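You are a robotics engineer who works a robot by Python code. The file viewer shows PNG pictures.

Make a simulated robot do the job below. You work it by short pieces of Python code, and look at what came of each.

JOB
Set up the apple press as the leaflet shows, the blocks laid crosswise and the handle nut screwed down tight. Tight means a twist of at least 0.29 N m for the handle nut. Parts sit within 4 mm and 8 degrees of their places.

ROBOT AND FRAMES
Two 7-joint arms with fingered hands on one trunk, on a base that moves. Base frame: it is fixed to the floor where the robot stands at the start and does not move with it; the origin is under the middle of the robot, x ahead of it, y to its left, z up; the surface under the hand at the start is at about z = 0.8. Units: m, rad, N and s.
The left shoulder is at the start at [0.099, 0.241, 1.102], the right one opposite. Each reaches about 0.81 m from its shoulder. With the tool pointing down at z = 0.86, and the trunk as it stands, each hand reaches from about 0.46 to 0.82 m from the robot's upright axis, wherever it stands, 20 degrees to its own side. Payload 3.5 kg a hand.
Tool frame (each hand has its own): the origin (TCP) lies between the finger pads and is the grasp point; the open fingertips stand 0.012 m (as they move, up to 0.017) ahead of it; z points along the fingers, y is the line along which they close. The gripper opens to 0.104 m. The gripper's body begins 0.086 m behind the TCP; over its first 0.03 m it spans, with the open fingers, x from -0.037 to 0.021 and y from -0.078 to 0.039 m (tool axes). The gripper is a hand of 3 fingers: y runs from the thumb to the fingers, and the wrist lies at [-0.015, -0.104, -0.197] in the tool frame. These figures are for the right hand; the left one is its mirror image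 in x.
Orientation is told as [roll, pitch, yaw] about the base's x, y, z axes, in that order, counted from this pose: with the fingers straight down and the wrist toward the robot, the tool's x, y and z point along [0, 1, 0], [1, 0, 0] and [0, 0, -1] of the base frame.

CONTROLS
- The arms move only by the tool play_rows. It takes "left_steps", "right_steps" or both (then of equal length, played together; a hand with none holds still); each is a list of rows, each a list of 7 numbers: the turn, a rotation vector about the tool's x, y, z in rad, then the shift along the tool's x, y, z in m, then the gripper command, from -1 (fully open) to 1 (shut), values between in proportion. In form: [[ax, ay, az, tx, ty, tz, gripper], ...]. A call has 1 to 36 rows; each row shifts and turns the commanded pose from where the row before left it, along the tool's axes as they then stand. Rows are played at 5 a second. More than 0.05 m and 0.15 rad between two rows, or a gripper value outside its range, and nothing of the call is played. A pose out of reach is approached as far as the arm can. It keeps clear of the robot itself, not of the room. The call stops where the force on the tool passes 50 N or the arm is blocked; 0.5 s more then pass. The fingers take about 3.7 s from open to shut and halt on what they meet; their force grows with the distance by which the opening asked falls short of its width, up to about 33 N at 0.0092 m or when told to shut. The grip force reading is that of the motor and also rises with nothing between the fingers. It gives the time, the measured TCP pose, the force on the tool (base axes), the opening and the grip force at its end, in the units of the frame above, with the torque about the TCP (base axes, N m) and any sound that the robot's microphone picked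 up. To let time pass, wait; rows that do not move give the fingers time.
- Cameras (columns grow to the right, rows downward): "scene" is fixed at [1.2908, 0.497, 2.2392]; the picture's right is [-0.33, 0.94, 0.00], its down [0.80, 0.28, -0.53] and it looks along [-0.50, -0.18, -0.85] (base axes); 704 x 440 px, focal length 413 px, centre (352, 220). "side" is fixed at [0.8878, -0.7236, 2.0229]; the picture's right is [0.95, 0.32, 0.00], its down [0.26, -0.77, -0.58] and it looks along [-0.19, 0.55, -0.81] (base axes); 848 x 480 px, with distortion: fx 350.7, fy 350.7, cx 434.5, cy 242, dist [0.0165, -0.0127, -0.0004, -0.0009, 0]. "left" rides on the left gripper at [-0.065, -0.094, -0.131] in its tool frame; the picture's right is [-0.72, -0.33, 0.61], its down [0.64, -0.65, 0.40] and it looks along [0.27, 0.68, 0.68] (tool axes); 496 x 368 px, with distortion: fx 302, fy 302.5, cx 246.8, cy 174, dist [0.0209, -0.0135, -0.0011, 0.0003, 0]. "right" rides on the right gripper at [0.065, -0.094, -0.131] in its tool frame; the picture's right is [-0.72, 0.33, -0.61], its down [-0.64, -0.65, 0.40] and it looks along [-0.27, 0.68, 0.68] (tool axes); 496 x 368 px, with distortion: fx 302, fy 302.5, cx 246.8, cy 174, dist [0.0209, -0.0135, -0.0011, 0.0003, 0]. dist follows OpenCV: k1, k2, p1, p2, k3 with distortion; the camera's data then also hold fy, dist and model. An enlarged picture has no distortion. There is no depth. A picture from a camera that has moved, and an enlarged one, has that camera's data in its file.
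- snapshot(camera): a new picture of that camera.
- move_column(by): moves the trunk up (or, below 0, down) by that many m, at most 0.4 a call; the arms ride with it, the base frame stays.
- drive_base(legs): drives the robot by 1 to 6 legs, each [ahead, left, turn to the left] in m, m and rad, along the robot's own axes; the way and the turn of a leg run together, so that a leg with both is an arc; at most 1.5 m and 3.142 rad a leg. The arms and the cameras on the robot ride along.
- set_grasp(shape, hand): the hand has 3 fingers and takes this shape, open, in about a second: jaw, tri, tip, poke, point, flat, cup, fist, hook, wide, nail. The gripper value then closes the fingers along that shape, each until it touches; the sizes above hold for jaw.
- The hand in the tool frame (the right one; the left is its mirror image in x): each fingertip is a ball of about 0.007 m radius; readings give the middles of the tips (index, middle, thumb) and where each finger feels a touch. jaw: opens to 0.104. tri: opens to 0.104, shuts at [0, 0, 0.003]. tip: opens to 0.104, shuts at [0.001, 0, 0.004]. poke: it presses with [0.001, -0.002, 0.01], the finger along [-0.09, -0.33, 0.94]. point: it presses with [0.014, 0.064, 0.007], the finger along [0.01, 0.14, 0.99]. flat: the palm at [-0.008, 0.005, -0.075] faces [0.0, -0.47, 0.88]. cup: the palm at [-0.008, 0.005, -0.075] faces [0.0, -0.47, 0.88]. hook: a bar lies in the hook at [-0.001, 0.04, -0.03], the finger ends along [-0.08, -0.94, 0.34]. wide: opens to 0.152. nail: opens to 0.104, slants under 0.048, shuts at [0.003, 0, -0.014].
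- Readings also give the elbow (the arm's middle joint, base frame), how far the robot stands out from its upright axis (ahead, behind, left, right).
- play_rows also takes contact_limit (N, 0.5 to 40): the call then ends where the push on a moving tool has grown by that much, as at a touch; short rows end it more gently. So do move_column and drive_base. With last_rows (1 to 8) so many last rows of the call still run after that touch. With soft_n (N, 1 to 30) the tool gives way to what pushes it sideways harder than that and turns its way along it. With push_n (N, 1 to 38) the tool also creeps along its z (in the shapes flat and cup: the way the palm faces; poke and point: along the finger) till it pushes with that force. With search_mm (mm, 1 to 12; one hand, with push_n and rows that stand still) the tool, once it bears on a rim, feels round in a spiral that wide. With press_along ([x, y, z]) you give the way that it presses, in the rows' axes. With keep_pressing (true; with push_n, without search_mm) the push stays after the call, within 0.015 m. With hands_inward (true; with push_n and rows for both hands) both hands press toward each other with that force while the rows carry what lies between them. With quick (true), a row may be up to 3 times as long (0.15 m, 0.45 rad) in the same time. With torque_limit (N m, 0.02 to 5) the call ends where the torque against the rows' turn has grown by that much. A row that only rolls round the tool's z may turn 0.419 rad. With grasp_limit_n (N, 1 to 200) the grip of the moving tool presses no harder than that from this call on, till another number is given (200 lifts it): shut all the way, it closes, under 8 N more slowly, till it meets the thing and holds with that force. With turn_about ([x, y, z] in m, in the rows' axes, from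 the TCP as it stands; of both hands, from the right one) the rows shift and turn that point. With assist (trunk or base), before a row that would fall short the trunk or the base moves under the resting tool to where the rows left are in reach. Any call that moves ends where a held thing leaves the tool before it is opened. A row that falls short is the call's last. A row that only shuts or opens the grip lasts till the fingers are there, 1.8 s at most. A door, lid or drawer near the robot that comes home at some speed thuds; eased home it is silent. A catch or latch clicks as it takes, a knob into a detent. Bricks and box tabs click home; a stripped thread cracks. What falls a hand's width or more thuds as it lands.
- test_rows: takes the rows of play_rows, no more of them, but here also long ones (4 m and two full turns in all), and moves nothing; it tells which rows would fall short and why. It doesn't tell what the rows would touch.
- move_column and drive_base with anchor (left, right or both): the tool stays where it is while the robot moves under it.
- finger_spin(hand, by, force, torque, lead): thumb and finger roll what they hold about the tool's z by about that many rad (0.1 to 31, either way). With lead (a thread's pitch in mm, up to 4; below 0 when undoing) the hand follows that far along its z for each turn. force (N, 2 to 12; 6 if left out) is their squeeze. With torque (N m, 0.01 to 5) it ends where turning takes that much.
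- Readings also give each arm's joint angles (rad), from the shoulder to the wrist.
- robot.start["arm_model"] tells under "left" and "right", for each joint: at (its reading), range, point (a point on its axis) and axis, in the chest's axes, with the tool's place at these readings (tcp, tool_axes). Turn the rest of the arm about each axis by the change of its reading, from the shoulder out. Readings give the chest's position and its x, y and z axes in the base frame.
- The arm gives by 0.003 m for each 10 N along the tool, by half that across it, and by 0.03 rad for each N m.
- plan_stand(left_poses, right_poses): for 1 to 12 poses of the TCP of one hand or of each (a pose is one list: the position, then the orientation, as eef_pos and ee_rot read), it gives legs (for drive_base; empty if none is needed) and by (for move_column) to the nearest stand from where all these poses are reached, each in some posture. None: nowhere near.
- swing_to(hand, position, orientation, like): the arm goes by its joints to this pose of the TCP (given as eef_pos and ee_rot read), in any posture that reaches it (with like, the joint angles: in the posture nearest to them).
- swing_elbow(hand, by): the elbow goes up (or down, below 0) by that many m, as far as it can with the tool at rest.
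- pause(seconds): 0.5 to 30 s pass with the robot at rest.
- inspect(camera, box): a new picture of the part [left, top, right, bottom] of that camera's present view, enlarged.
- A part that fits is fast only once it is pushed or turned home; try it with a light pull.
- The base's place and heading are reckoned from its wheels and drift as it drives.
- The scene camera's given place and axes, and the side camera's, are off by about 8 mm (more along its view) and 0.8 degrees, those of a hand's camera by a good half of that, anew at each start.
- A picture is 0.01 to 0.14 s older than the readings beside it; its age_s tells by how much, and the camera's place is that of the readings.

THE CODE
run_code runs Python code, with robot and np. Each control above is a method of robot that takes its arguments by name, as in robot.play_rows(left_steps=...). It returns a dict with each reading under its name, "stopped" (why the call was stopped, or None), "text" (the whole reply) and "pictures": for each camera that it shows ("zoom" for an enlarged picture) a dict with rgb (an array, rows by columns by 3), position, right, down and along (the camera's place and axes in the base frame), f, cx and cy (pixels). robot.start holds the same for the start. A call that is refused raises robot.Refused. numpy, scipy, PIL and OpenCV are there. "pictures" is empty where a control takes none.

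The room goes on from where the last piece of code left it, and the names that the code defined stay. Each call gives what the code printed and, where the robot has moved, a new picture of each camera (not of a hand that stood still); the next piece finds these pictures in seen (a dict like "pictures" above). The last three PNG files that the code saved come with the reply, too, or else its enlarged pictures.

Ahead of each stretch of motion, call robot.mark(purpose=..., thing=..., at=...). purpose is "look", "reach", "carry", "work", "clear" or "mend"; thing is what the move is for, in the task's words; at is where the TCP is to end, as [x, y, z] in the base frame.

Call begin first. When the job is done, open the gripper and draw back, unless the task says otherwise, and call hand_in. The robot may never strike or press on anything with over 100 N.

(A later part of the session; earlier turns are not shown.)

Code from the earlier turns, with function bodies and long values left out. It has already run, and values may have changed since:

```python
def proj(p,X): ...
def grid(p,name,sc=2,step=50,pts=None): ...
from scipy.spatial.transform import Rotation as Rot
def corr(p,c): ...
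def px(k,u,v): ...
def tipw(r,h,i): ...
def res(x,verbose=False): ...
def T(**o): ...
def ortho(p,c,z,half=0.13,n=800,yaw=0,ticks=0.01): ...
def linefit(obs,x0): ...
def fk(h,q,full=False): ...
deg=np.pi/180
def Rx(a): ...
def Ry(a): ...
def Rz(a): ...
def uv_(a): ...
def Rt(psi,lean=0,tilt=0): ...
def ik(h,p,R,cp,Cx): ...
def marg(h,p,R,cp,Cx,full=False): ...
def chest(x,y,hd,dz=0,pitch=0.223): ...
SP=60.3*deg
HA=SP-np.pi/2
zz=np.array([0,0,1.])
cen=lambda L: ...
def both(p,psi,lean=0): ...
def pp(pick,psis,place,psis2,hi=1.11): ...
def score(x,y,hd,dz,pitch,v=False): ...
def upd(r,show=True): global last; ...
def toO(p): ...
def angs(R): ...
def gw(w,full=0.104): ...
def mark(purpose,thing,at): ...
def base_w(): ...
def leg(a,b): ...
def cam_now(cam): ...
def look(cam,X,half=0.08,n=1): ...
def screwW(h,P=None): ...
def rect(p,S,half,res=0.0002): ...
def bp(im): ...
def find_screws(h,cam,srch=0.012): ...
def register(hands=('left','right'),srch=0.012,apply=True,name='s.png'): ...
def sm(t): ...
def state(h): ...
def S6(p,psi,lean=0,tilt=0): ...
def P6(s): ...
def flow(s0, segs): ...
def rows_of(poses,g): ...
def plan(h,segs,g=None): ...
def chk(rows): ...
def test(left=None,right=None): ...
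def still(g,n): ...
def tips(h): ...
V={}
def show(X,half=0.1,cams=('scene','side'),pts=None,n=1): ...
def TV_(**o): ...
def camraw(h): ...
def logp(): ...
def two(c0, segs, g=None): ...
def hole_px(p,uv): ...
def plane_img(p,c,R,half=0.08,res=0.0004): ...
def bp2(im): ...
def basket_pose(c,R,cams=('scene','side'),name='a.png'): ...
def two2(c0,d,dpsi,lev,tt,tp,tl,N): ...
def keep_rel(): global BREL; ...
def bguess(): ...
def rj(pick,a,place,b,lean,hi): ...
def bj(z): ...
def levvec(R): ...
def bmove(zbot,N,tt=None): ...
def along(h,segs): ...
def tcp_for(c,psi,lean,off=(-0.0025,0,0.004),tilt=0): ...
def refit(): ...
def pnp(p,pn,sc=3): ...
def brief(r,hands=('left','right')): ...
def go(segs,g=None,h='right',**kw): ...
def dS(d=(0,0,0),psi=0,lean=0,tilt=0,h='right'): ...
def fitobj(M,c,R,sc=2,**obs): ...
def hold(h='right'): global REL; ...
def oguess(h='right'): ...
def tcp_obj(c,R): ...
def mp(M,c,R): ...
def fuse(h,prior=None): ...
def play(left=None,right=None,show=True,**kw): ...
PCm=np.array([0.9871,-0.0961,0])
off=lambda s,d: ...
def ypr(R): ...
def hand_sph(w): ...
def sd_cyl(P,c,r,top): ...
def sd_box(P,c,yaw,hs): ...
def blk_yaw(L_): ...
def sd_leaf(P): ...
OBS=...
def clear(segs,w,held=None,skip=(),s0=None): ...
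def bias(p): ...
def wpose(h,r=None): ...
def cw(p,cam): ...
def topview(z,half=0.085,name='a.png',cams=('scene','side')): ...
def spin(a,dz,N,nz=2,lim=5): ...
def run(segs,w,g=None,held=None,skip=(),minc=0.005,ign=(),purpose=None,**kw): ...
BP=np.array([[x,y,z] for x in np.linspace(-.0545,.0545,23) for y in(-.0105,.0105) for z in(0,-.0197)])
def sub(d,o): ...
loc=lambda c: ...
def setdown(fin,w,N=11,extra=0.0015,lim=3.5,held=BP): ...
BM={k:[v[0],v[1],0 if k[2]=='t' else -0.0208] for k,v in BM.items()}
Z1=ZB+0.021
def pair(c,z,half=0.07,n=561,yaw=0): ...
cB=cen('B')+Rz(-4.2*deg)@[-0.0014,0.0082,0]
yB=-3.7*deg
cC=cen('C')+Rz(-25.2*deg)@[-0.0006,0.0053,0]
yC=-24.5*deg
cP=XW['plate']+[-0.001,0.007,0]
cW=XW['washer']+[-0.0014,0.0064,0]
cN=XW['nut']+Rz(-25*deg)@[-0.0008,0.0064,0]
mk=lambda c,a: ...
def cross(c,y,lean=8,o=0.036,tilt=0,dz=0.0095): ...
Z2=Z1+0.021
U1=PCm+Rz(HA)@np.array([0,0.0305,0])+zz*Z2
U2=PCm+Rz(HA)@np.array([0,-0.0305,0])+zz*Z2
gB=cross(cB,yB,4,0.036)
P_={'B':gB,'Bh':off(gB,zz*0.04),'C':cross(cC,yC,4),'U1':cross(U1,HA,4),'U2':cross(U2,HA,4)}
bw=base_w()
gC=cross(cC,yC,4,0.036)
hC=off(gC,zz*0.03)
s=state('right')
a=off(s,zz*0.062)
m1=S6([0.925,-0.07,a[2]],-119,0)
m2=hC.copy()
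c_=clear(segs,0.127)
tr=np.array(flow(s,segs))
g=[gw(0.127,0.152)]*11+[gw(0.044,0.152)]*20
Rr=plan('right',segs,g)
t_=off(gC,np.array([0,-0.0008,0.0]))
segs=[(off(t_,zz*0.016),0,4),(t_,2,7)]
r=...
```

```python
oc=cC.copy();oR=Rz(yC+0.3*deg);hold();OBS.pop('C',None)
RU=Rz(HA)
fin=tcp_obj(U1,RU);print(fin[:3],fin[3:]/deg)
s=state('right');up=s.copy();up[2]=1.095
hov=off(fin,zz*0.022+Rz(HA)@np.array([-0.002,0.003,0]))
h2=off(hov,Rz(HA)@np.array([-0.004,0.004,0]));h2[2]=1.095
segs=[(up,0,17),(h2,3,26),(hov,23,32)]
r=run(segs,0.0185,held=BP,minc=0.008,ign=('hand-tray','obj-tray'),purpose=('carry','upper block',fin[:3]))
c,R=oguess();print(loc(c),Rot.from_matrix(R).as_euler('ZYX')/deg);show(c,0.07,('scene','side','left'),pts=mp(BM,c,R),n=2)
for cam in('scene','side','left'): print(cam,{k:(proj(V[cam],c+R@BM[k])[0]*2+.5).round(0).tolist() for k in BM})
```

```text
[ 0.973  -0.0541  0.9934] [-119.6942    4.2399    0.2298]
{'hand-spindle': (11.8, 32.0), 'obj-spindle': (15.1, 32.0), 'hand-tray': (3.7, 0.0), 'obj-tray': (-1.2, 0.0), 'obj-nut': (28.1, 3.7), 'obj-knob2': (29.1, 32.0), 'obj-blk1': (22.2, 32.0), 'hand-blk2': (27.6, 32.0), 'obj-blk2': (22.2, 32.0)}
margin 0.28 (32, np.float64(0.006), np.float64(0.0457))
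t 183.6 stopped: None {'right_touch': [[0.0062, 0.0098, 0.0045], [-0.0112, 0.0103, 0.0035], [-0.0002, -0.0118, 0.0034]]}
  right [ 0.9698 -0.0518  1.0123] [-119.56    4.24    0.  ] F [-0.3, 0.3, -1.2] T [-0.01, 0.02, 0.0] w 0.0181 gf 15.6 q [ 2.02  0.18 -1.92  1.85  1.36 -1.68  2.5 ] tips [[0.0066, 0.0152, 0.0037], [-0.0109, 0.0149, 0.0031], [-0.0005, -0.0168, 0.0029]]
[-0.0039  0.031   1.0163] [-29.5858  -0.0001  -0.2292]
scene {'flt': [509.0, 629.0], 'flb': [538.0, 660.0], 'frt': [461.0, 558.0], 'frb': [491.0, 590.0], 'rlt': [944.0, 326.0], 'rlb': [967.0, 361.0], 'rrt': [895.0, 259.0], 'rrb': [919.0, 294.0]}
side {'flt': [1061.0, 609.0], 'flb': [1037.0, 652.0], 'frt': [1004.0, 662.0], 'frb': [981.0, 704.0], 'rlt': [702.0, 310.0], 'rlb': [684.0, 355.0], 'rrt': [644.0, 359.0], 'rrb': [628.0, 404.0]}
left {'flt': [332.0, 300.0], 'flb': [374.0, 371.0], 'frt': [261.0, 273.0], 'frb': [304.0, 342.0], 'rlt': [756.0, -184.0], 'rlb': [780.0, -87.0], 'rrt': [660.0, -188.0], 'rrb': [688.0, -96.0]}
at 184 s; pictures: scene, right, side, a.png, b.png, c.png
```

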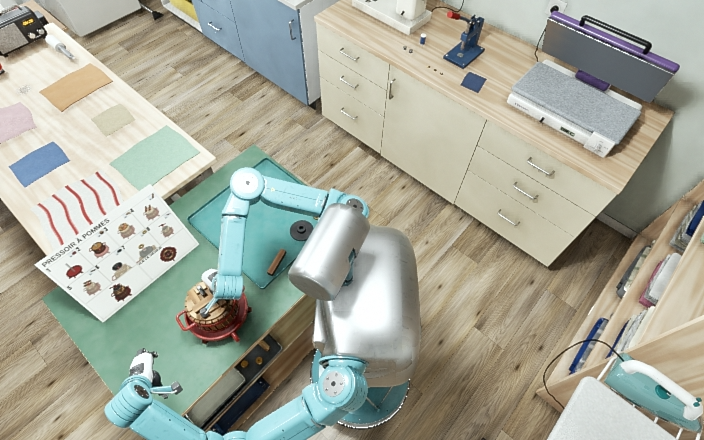

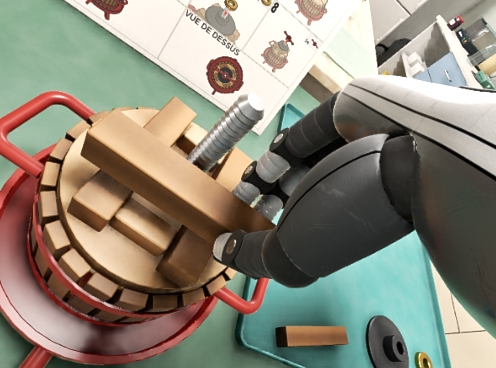

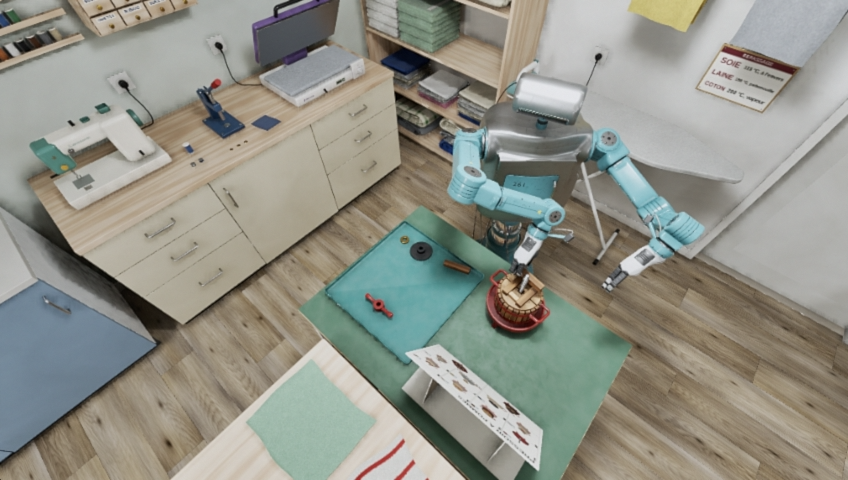

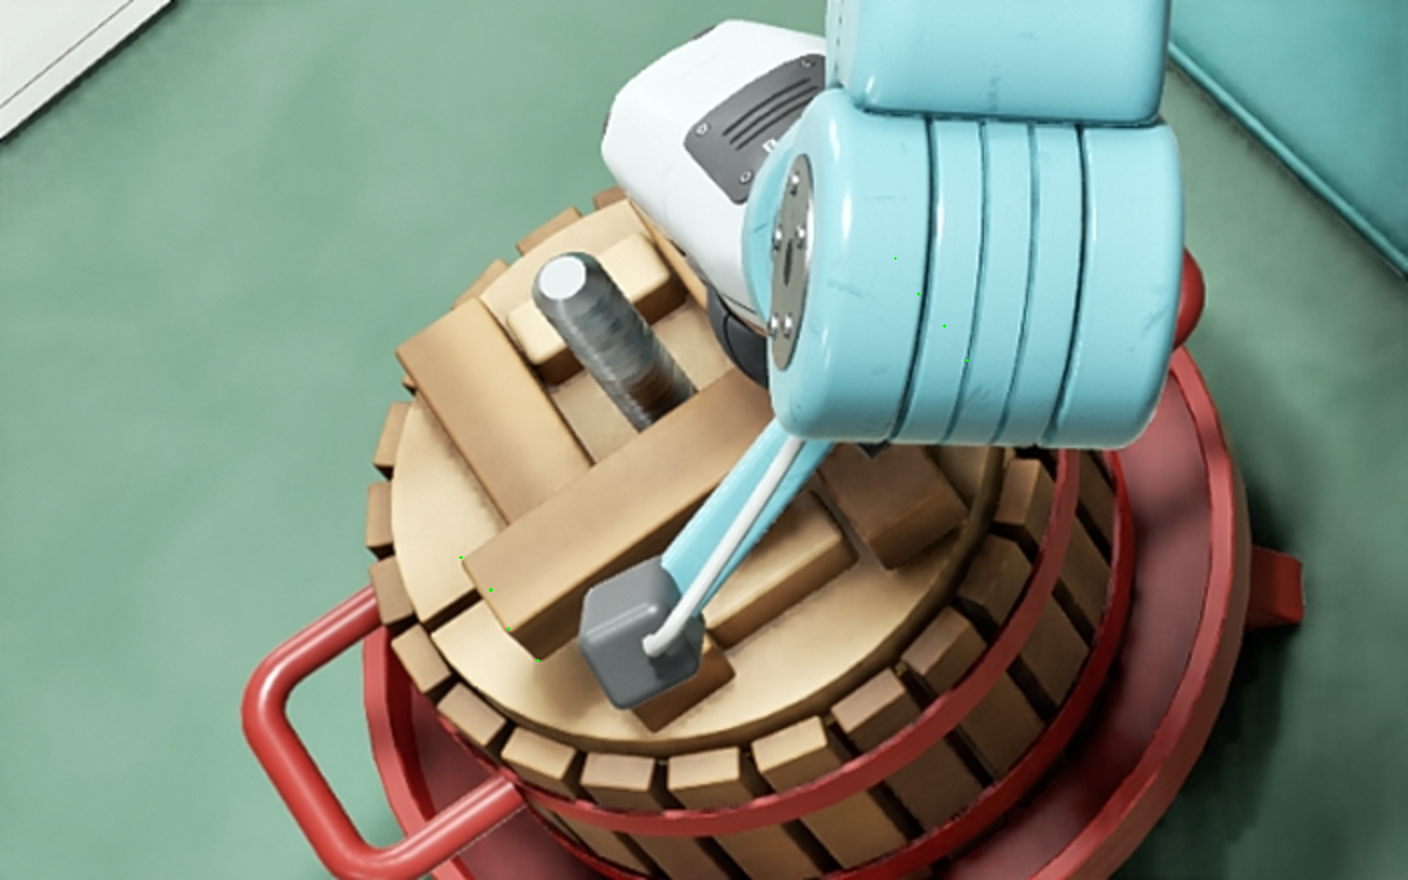

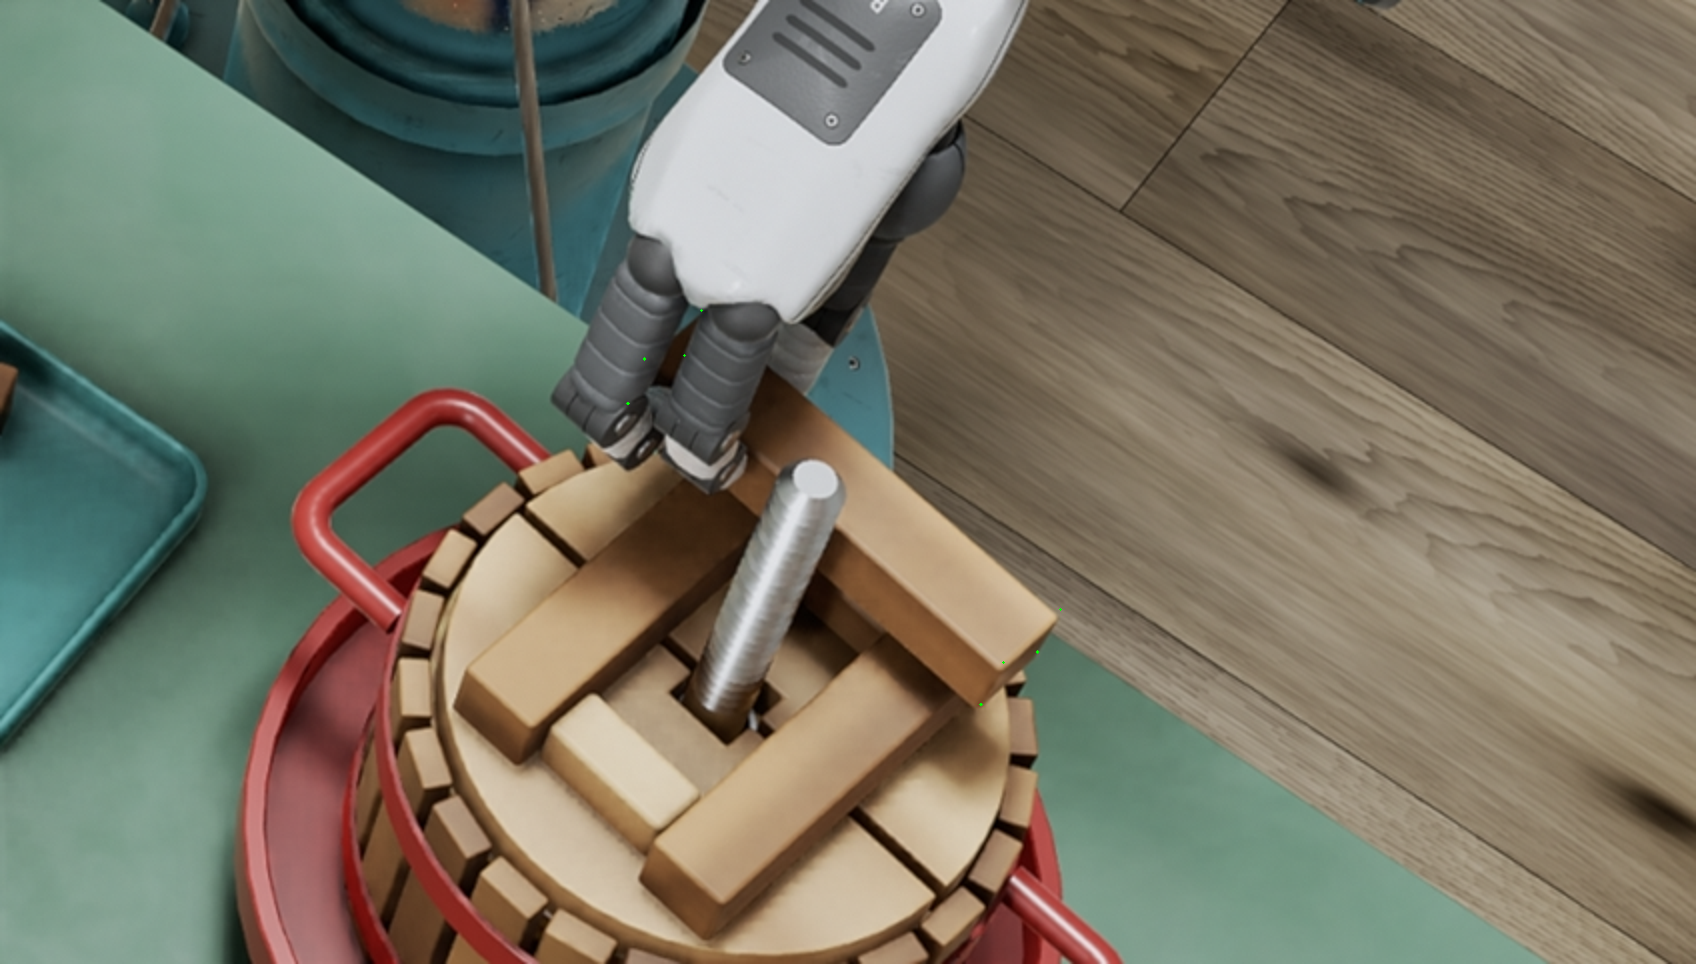

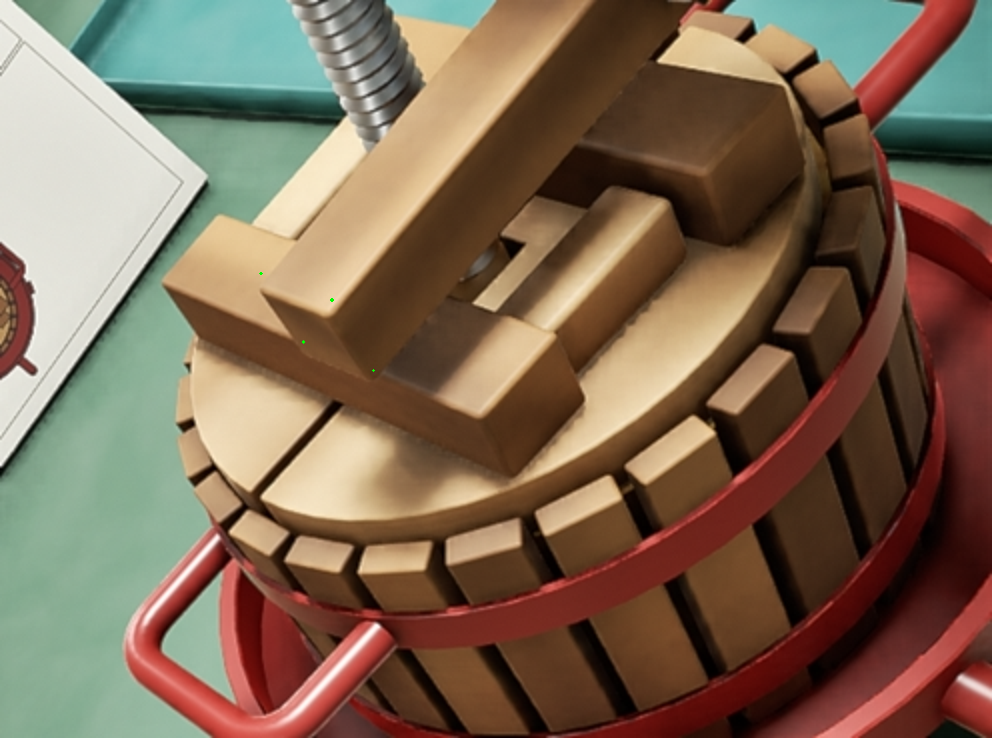

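```python
A_=TV_(scene=(510,633),side=(1059,616));B_=TV_(scene=(462,563),side=(1001,670))
print(A_,B_)
A_=np.array(A_[0] if isinstance(A_,tuple) else A_);B_=np.array(B_[0] if isinstance(B_,tuple) else B_)
print(loc(A_),loc(B_),loc(c+R@BM['flt']),loc(c+R@BM['frt']))
register(('right',),apply=False,name=None)
topview(c[2]-0.001,name='a.png')
V['right']=look('right',c,0.08,2);grid(V['right'],'b.png',2,pts=np.vstack([mp(BM,c,R),mp(BM,PCm+Rz(HA)@np.array([0.0309,-0.0006,0])+zz*Z1,Rz(SP)),[PCm+zz*1.058]]))
```

```text
(array([ 1.0519, -0.0853,  1.0139]), [0.0, 0.0]) (array([ 1.0416, -0.1037,  1.0136]), [0.0001, 0.0001])
[0.051  0.0415 1.0139] [0.0511 0.0203 1.0136] [0.0506 0.0416 1.0163] [0.0506 0.0206 1.0164]
right {'side': 2} seen minus reckoned (mm) [0.4 0.9 0.5]
at 184 s; pictures: a.png, b.png
```

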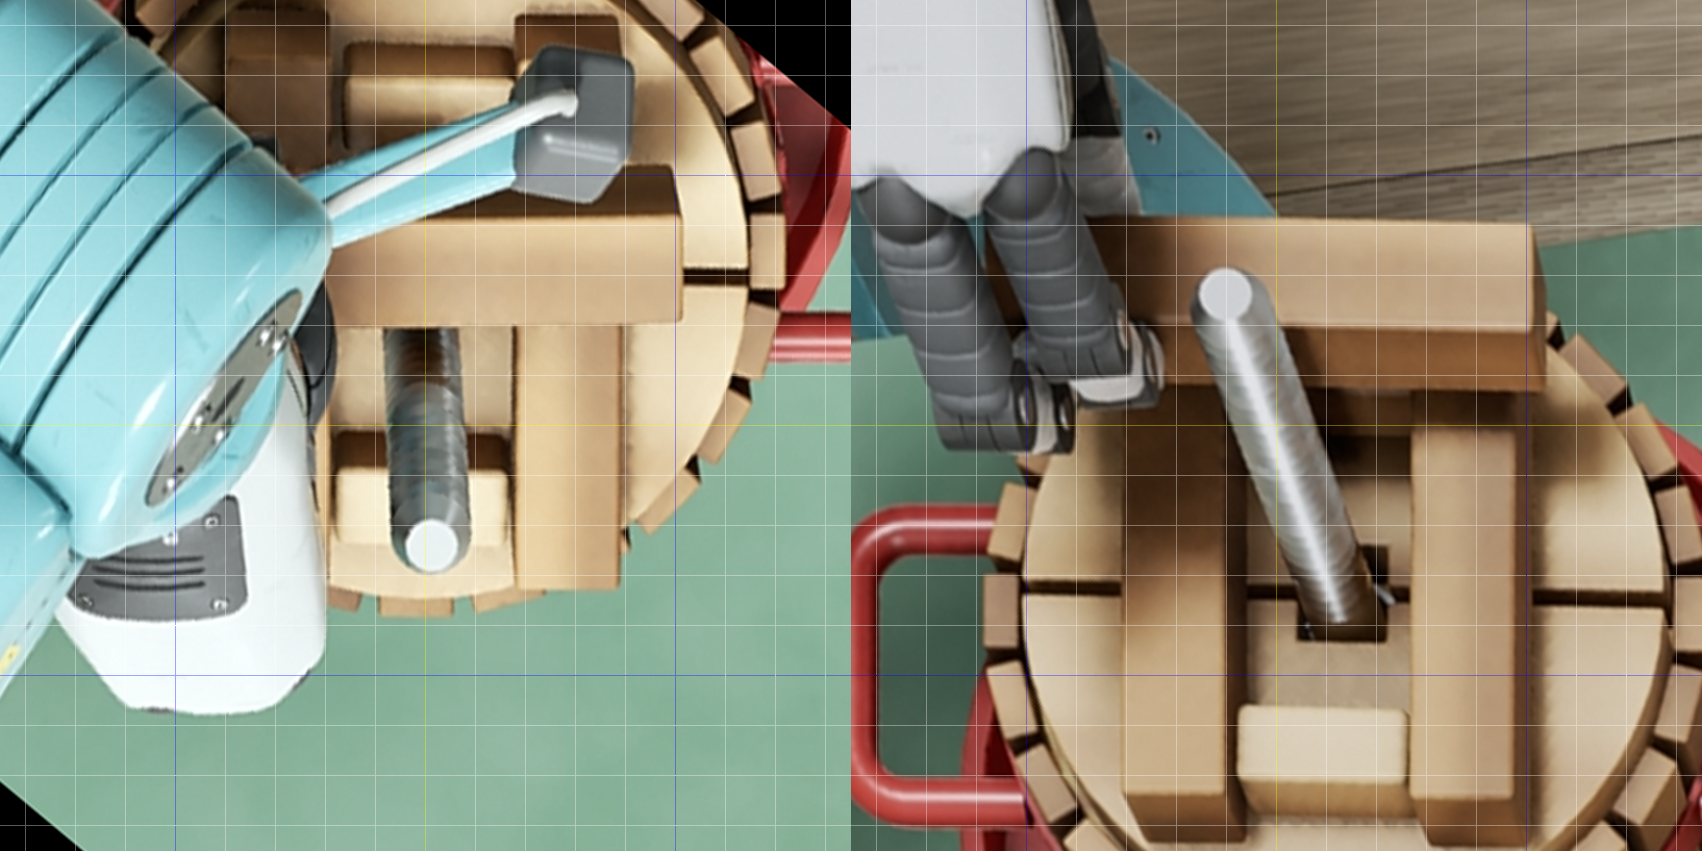

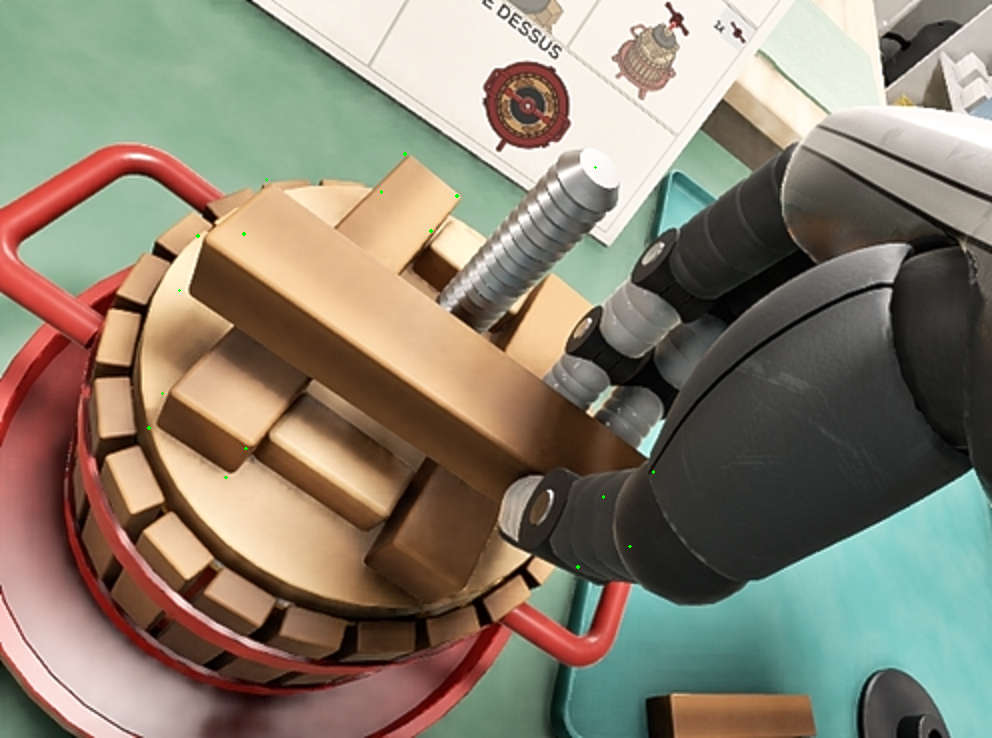

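```python
def W_(x,y,z): return PCm+Rz(HA)@np.array([x,y,0])+zz*z
oc=W_(-0.0035,0.0309,1.0154);oR=Rz(HA)@Ry(1.7*deg);hold()
fin=tcp_obj(W_(0,0.0305,Z2+0.0003),RU@Ry(0.3*deg));print(fin[:3],fin[3:]/deg)
r=setdown(fin,0.0185,N=9,extra=0.0012)
c,R=oguess();print(loc(c),Rot.from_matrix(R).as_euler('ZYX')/deg)
topview(Z2+0.0005,name='a.png');V['left']=look('left',c,0.07,2);grid(V['left'],'b.png',2)
```

```text
[ 0.9727 -0.0539  0.9938] [-119.5627    5.6399   -0.0034]
{'hand-spindle': (10.6, 4.2), 'obj-spindle': (12.0, 4.2), 'hand-basket': (29.6, 9.0), 'obj-basket': (24.5, 9.0), 'hand-knob2': (19.7, 9.0), 'obj-knob2': (6.1, 9.0), 'hand-boards': (25.1, 9.0), 'obj-boards': (20.0, 9.0), 'obj-blk1': (-0.9, 9.0), 'hand-blk2': (4.8, 9.0), 'obj-blk2': (-0.6, 9.0)}
t 185.8 stopped: None {'right_touch': [[0.0058, 0.0091, 0.004], [-0.0105, 0.0099, 0.0035], [0.0003, -0.0122, 0.0034]]}
  right [ 0.9721 -0.0533  0.9937] [-119.56    5.27   -0.  ] F [-0.4, 0.5, 2.3] T [-0.01, 0.01, 0.0] w 0.0182 gf 16.3 q [ 1.99  0.18 -1.94  1.86  1.31 -1.66  2.53] tips [[0.0066, 0.0152, 0.0037], [-0.0109, 0.0149, 0.0031], [-0.0005, -0.0168, 0.0029]]
[-0.0008  0.0307  0.9974] [-29.6999   0.6687   0.0025]
at 186 s; pictures: scene, right, side, a.png, b.png
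```

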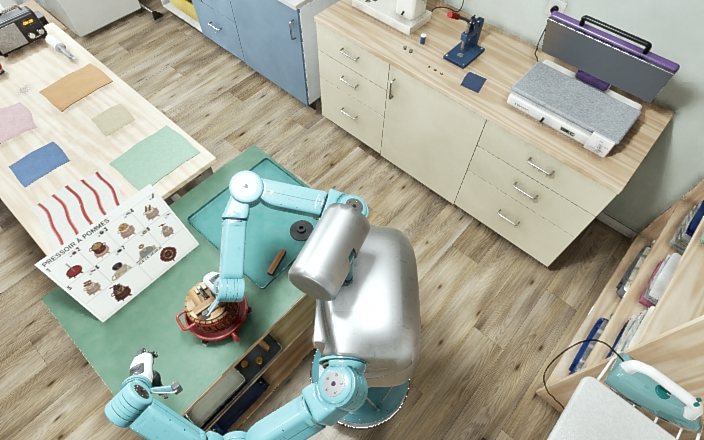

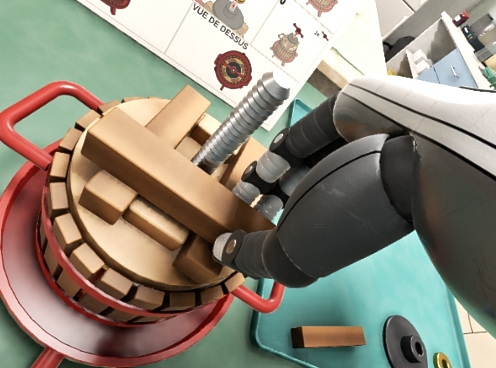

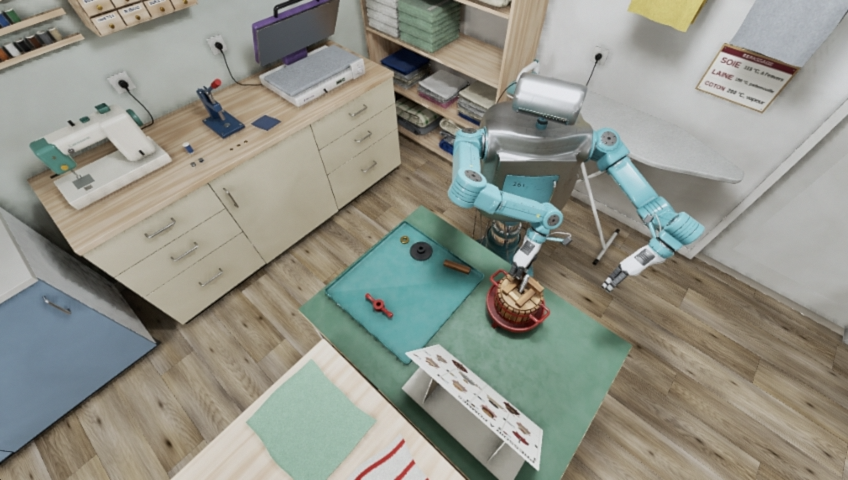

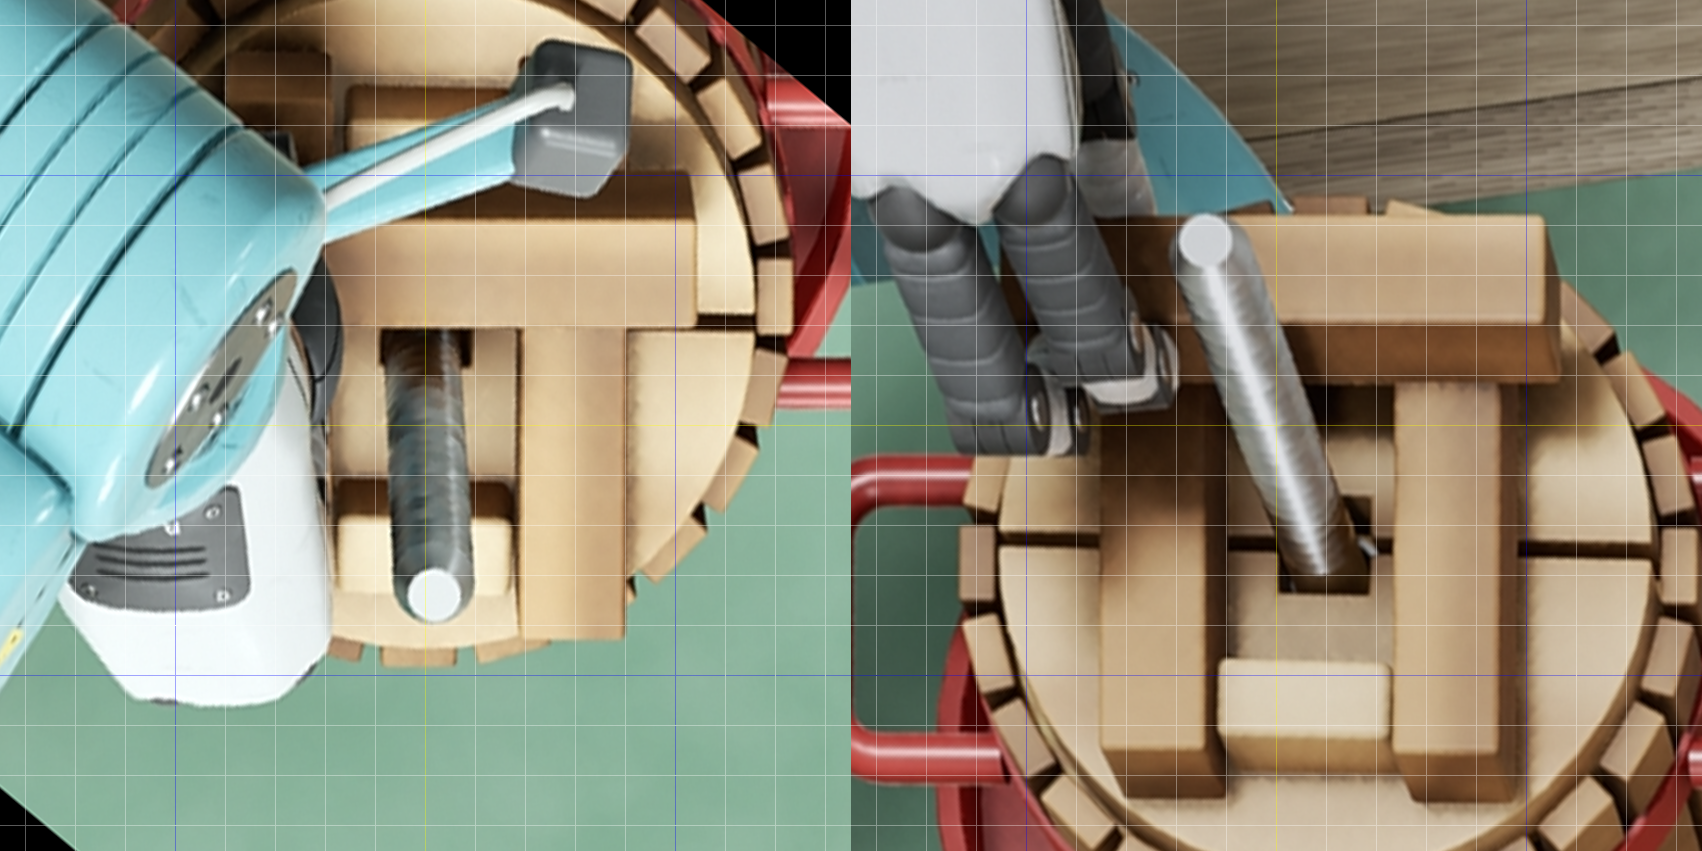

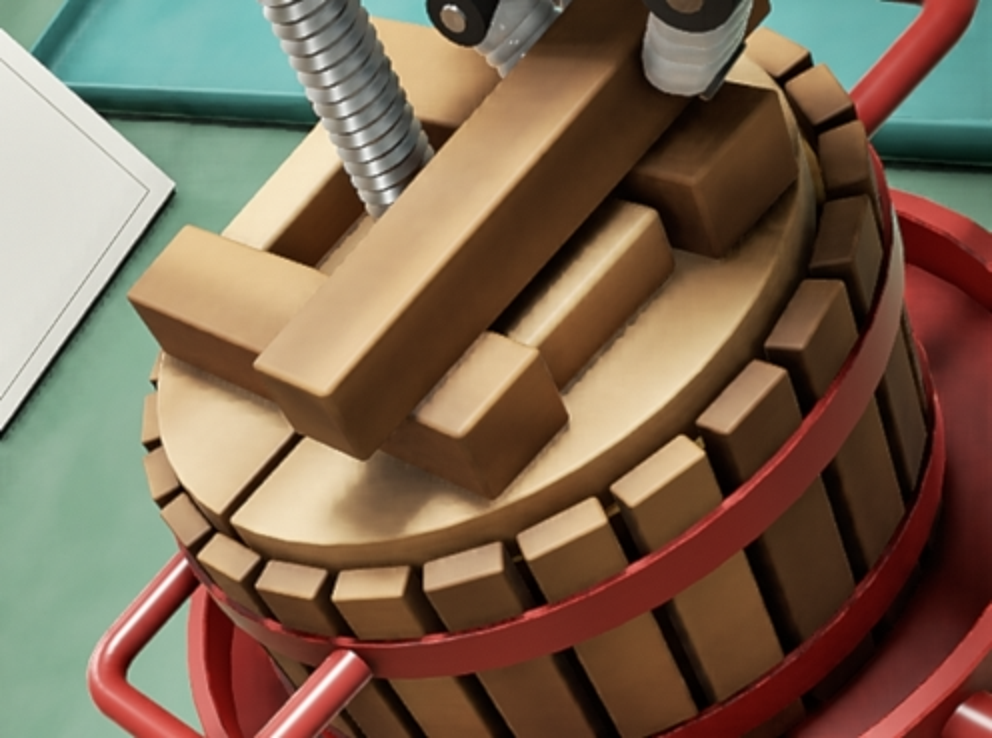

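```python
OBS['up1']=mk(W_(-0.0006,0.0307,Z2+0.001),HA)
s=state('right');mark('clear','upper block',s[:3]+zz*0.08)
r=play(right=still(gw(0.042,0.152),1))
if r['right_grip_width']>0.038:
    r=robot.move_column(by=0.08);upd(r,False);fuse('right');fuse('left');print(r['stopped'],r['chest position'],r['chest axes'],r['right_joint angles'])
    DZ=r['chest position'][2]-1.107;PITCH=float(np.arcsin(-r['chest axes'][0][2]));print(DZ,PITCH,state('right'),state('left'))
    register(('right',),apply=False,name=None)
    topview(Z2+0.001,name='a.png')
    for cam,nm in(('scene','b.png'),('side','c.png')):
        V[cam]=look(cam,cB,0.08,2);grid(V[cam],nm,2,pts=mp(BM,cB,Rz(yB)))
```

```text
t 187.1 stopped: None {'left_mean force': [0.1, -0.02, 0.07], 'right_mean force': [-0.16, 0.12, 0.75]}
  right [ 0.9719 -0.0529  0.9934] [-119.57    5.21    0.12] F [-0.3, 0.2, -0.1] T [-0.01, 0.01, 0.01] w 0.0408 gf 0.0 q [ 1.98  0.17 -1.94  1.86  1.31 -1.66  2.53] tips [[0.0054, 0.0279, 0.0041], [-0.0126, 0.0284, 0.0041], [0.0001, -0.0294, 0.0032]]
None [0.8819, 0.3813, 1.2901] [[0.3138, -0.9469, -0.0705], [0.9492, 0.3146, 0.0], [0.0222, -0.0669, 0.9975]] [1.529, 0.234, -1.522, 1.785, 0.927, -2.011, 2.286]
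0.18310000000000004 0.07055853144439486 [ 0.9715 -0.0535  1.0724 -2.0876  0.093  -0.002 ] [ 1.2493 -0.043   1.1781 -2.2677 -0.007   0.006 ]
right {'side': 2} seen minus reckoned (mm) [1.  0.  0.2]
at 189 s; pictures: scene, right, left, side, a.png, b.png, c.png
```

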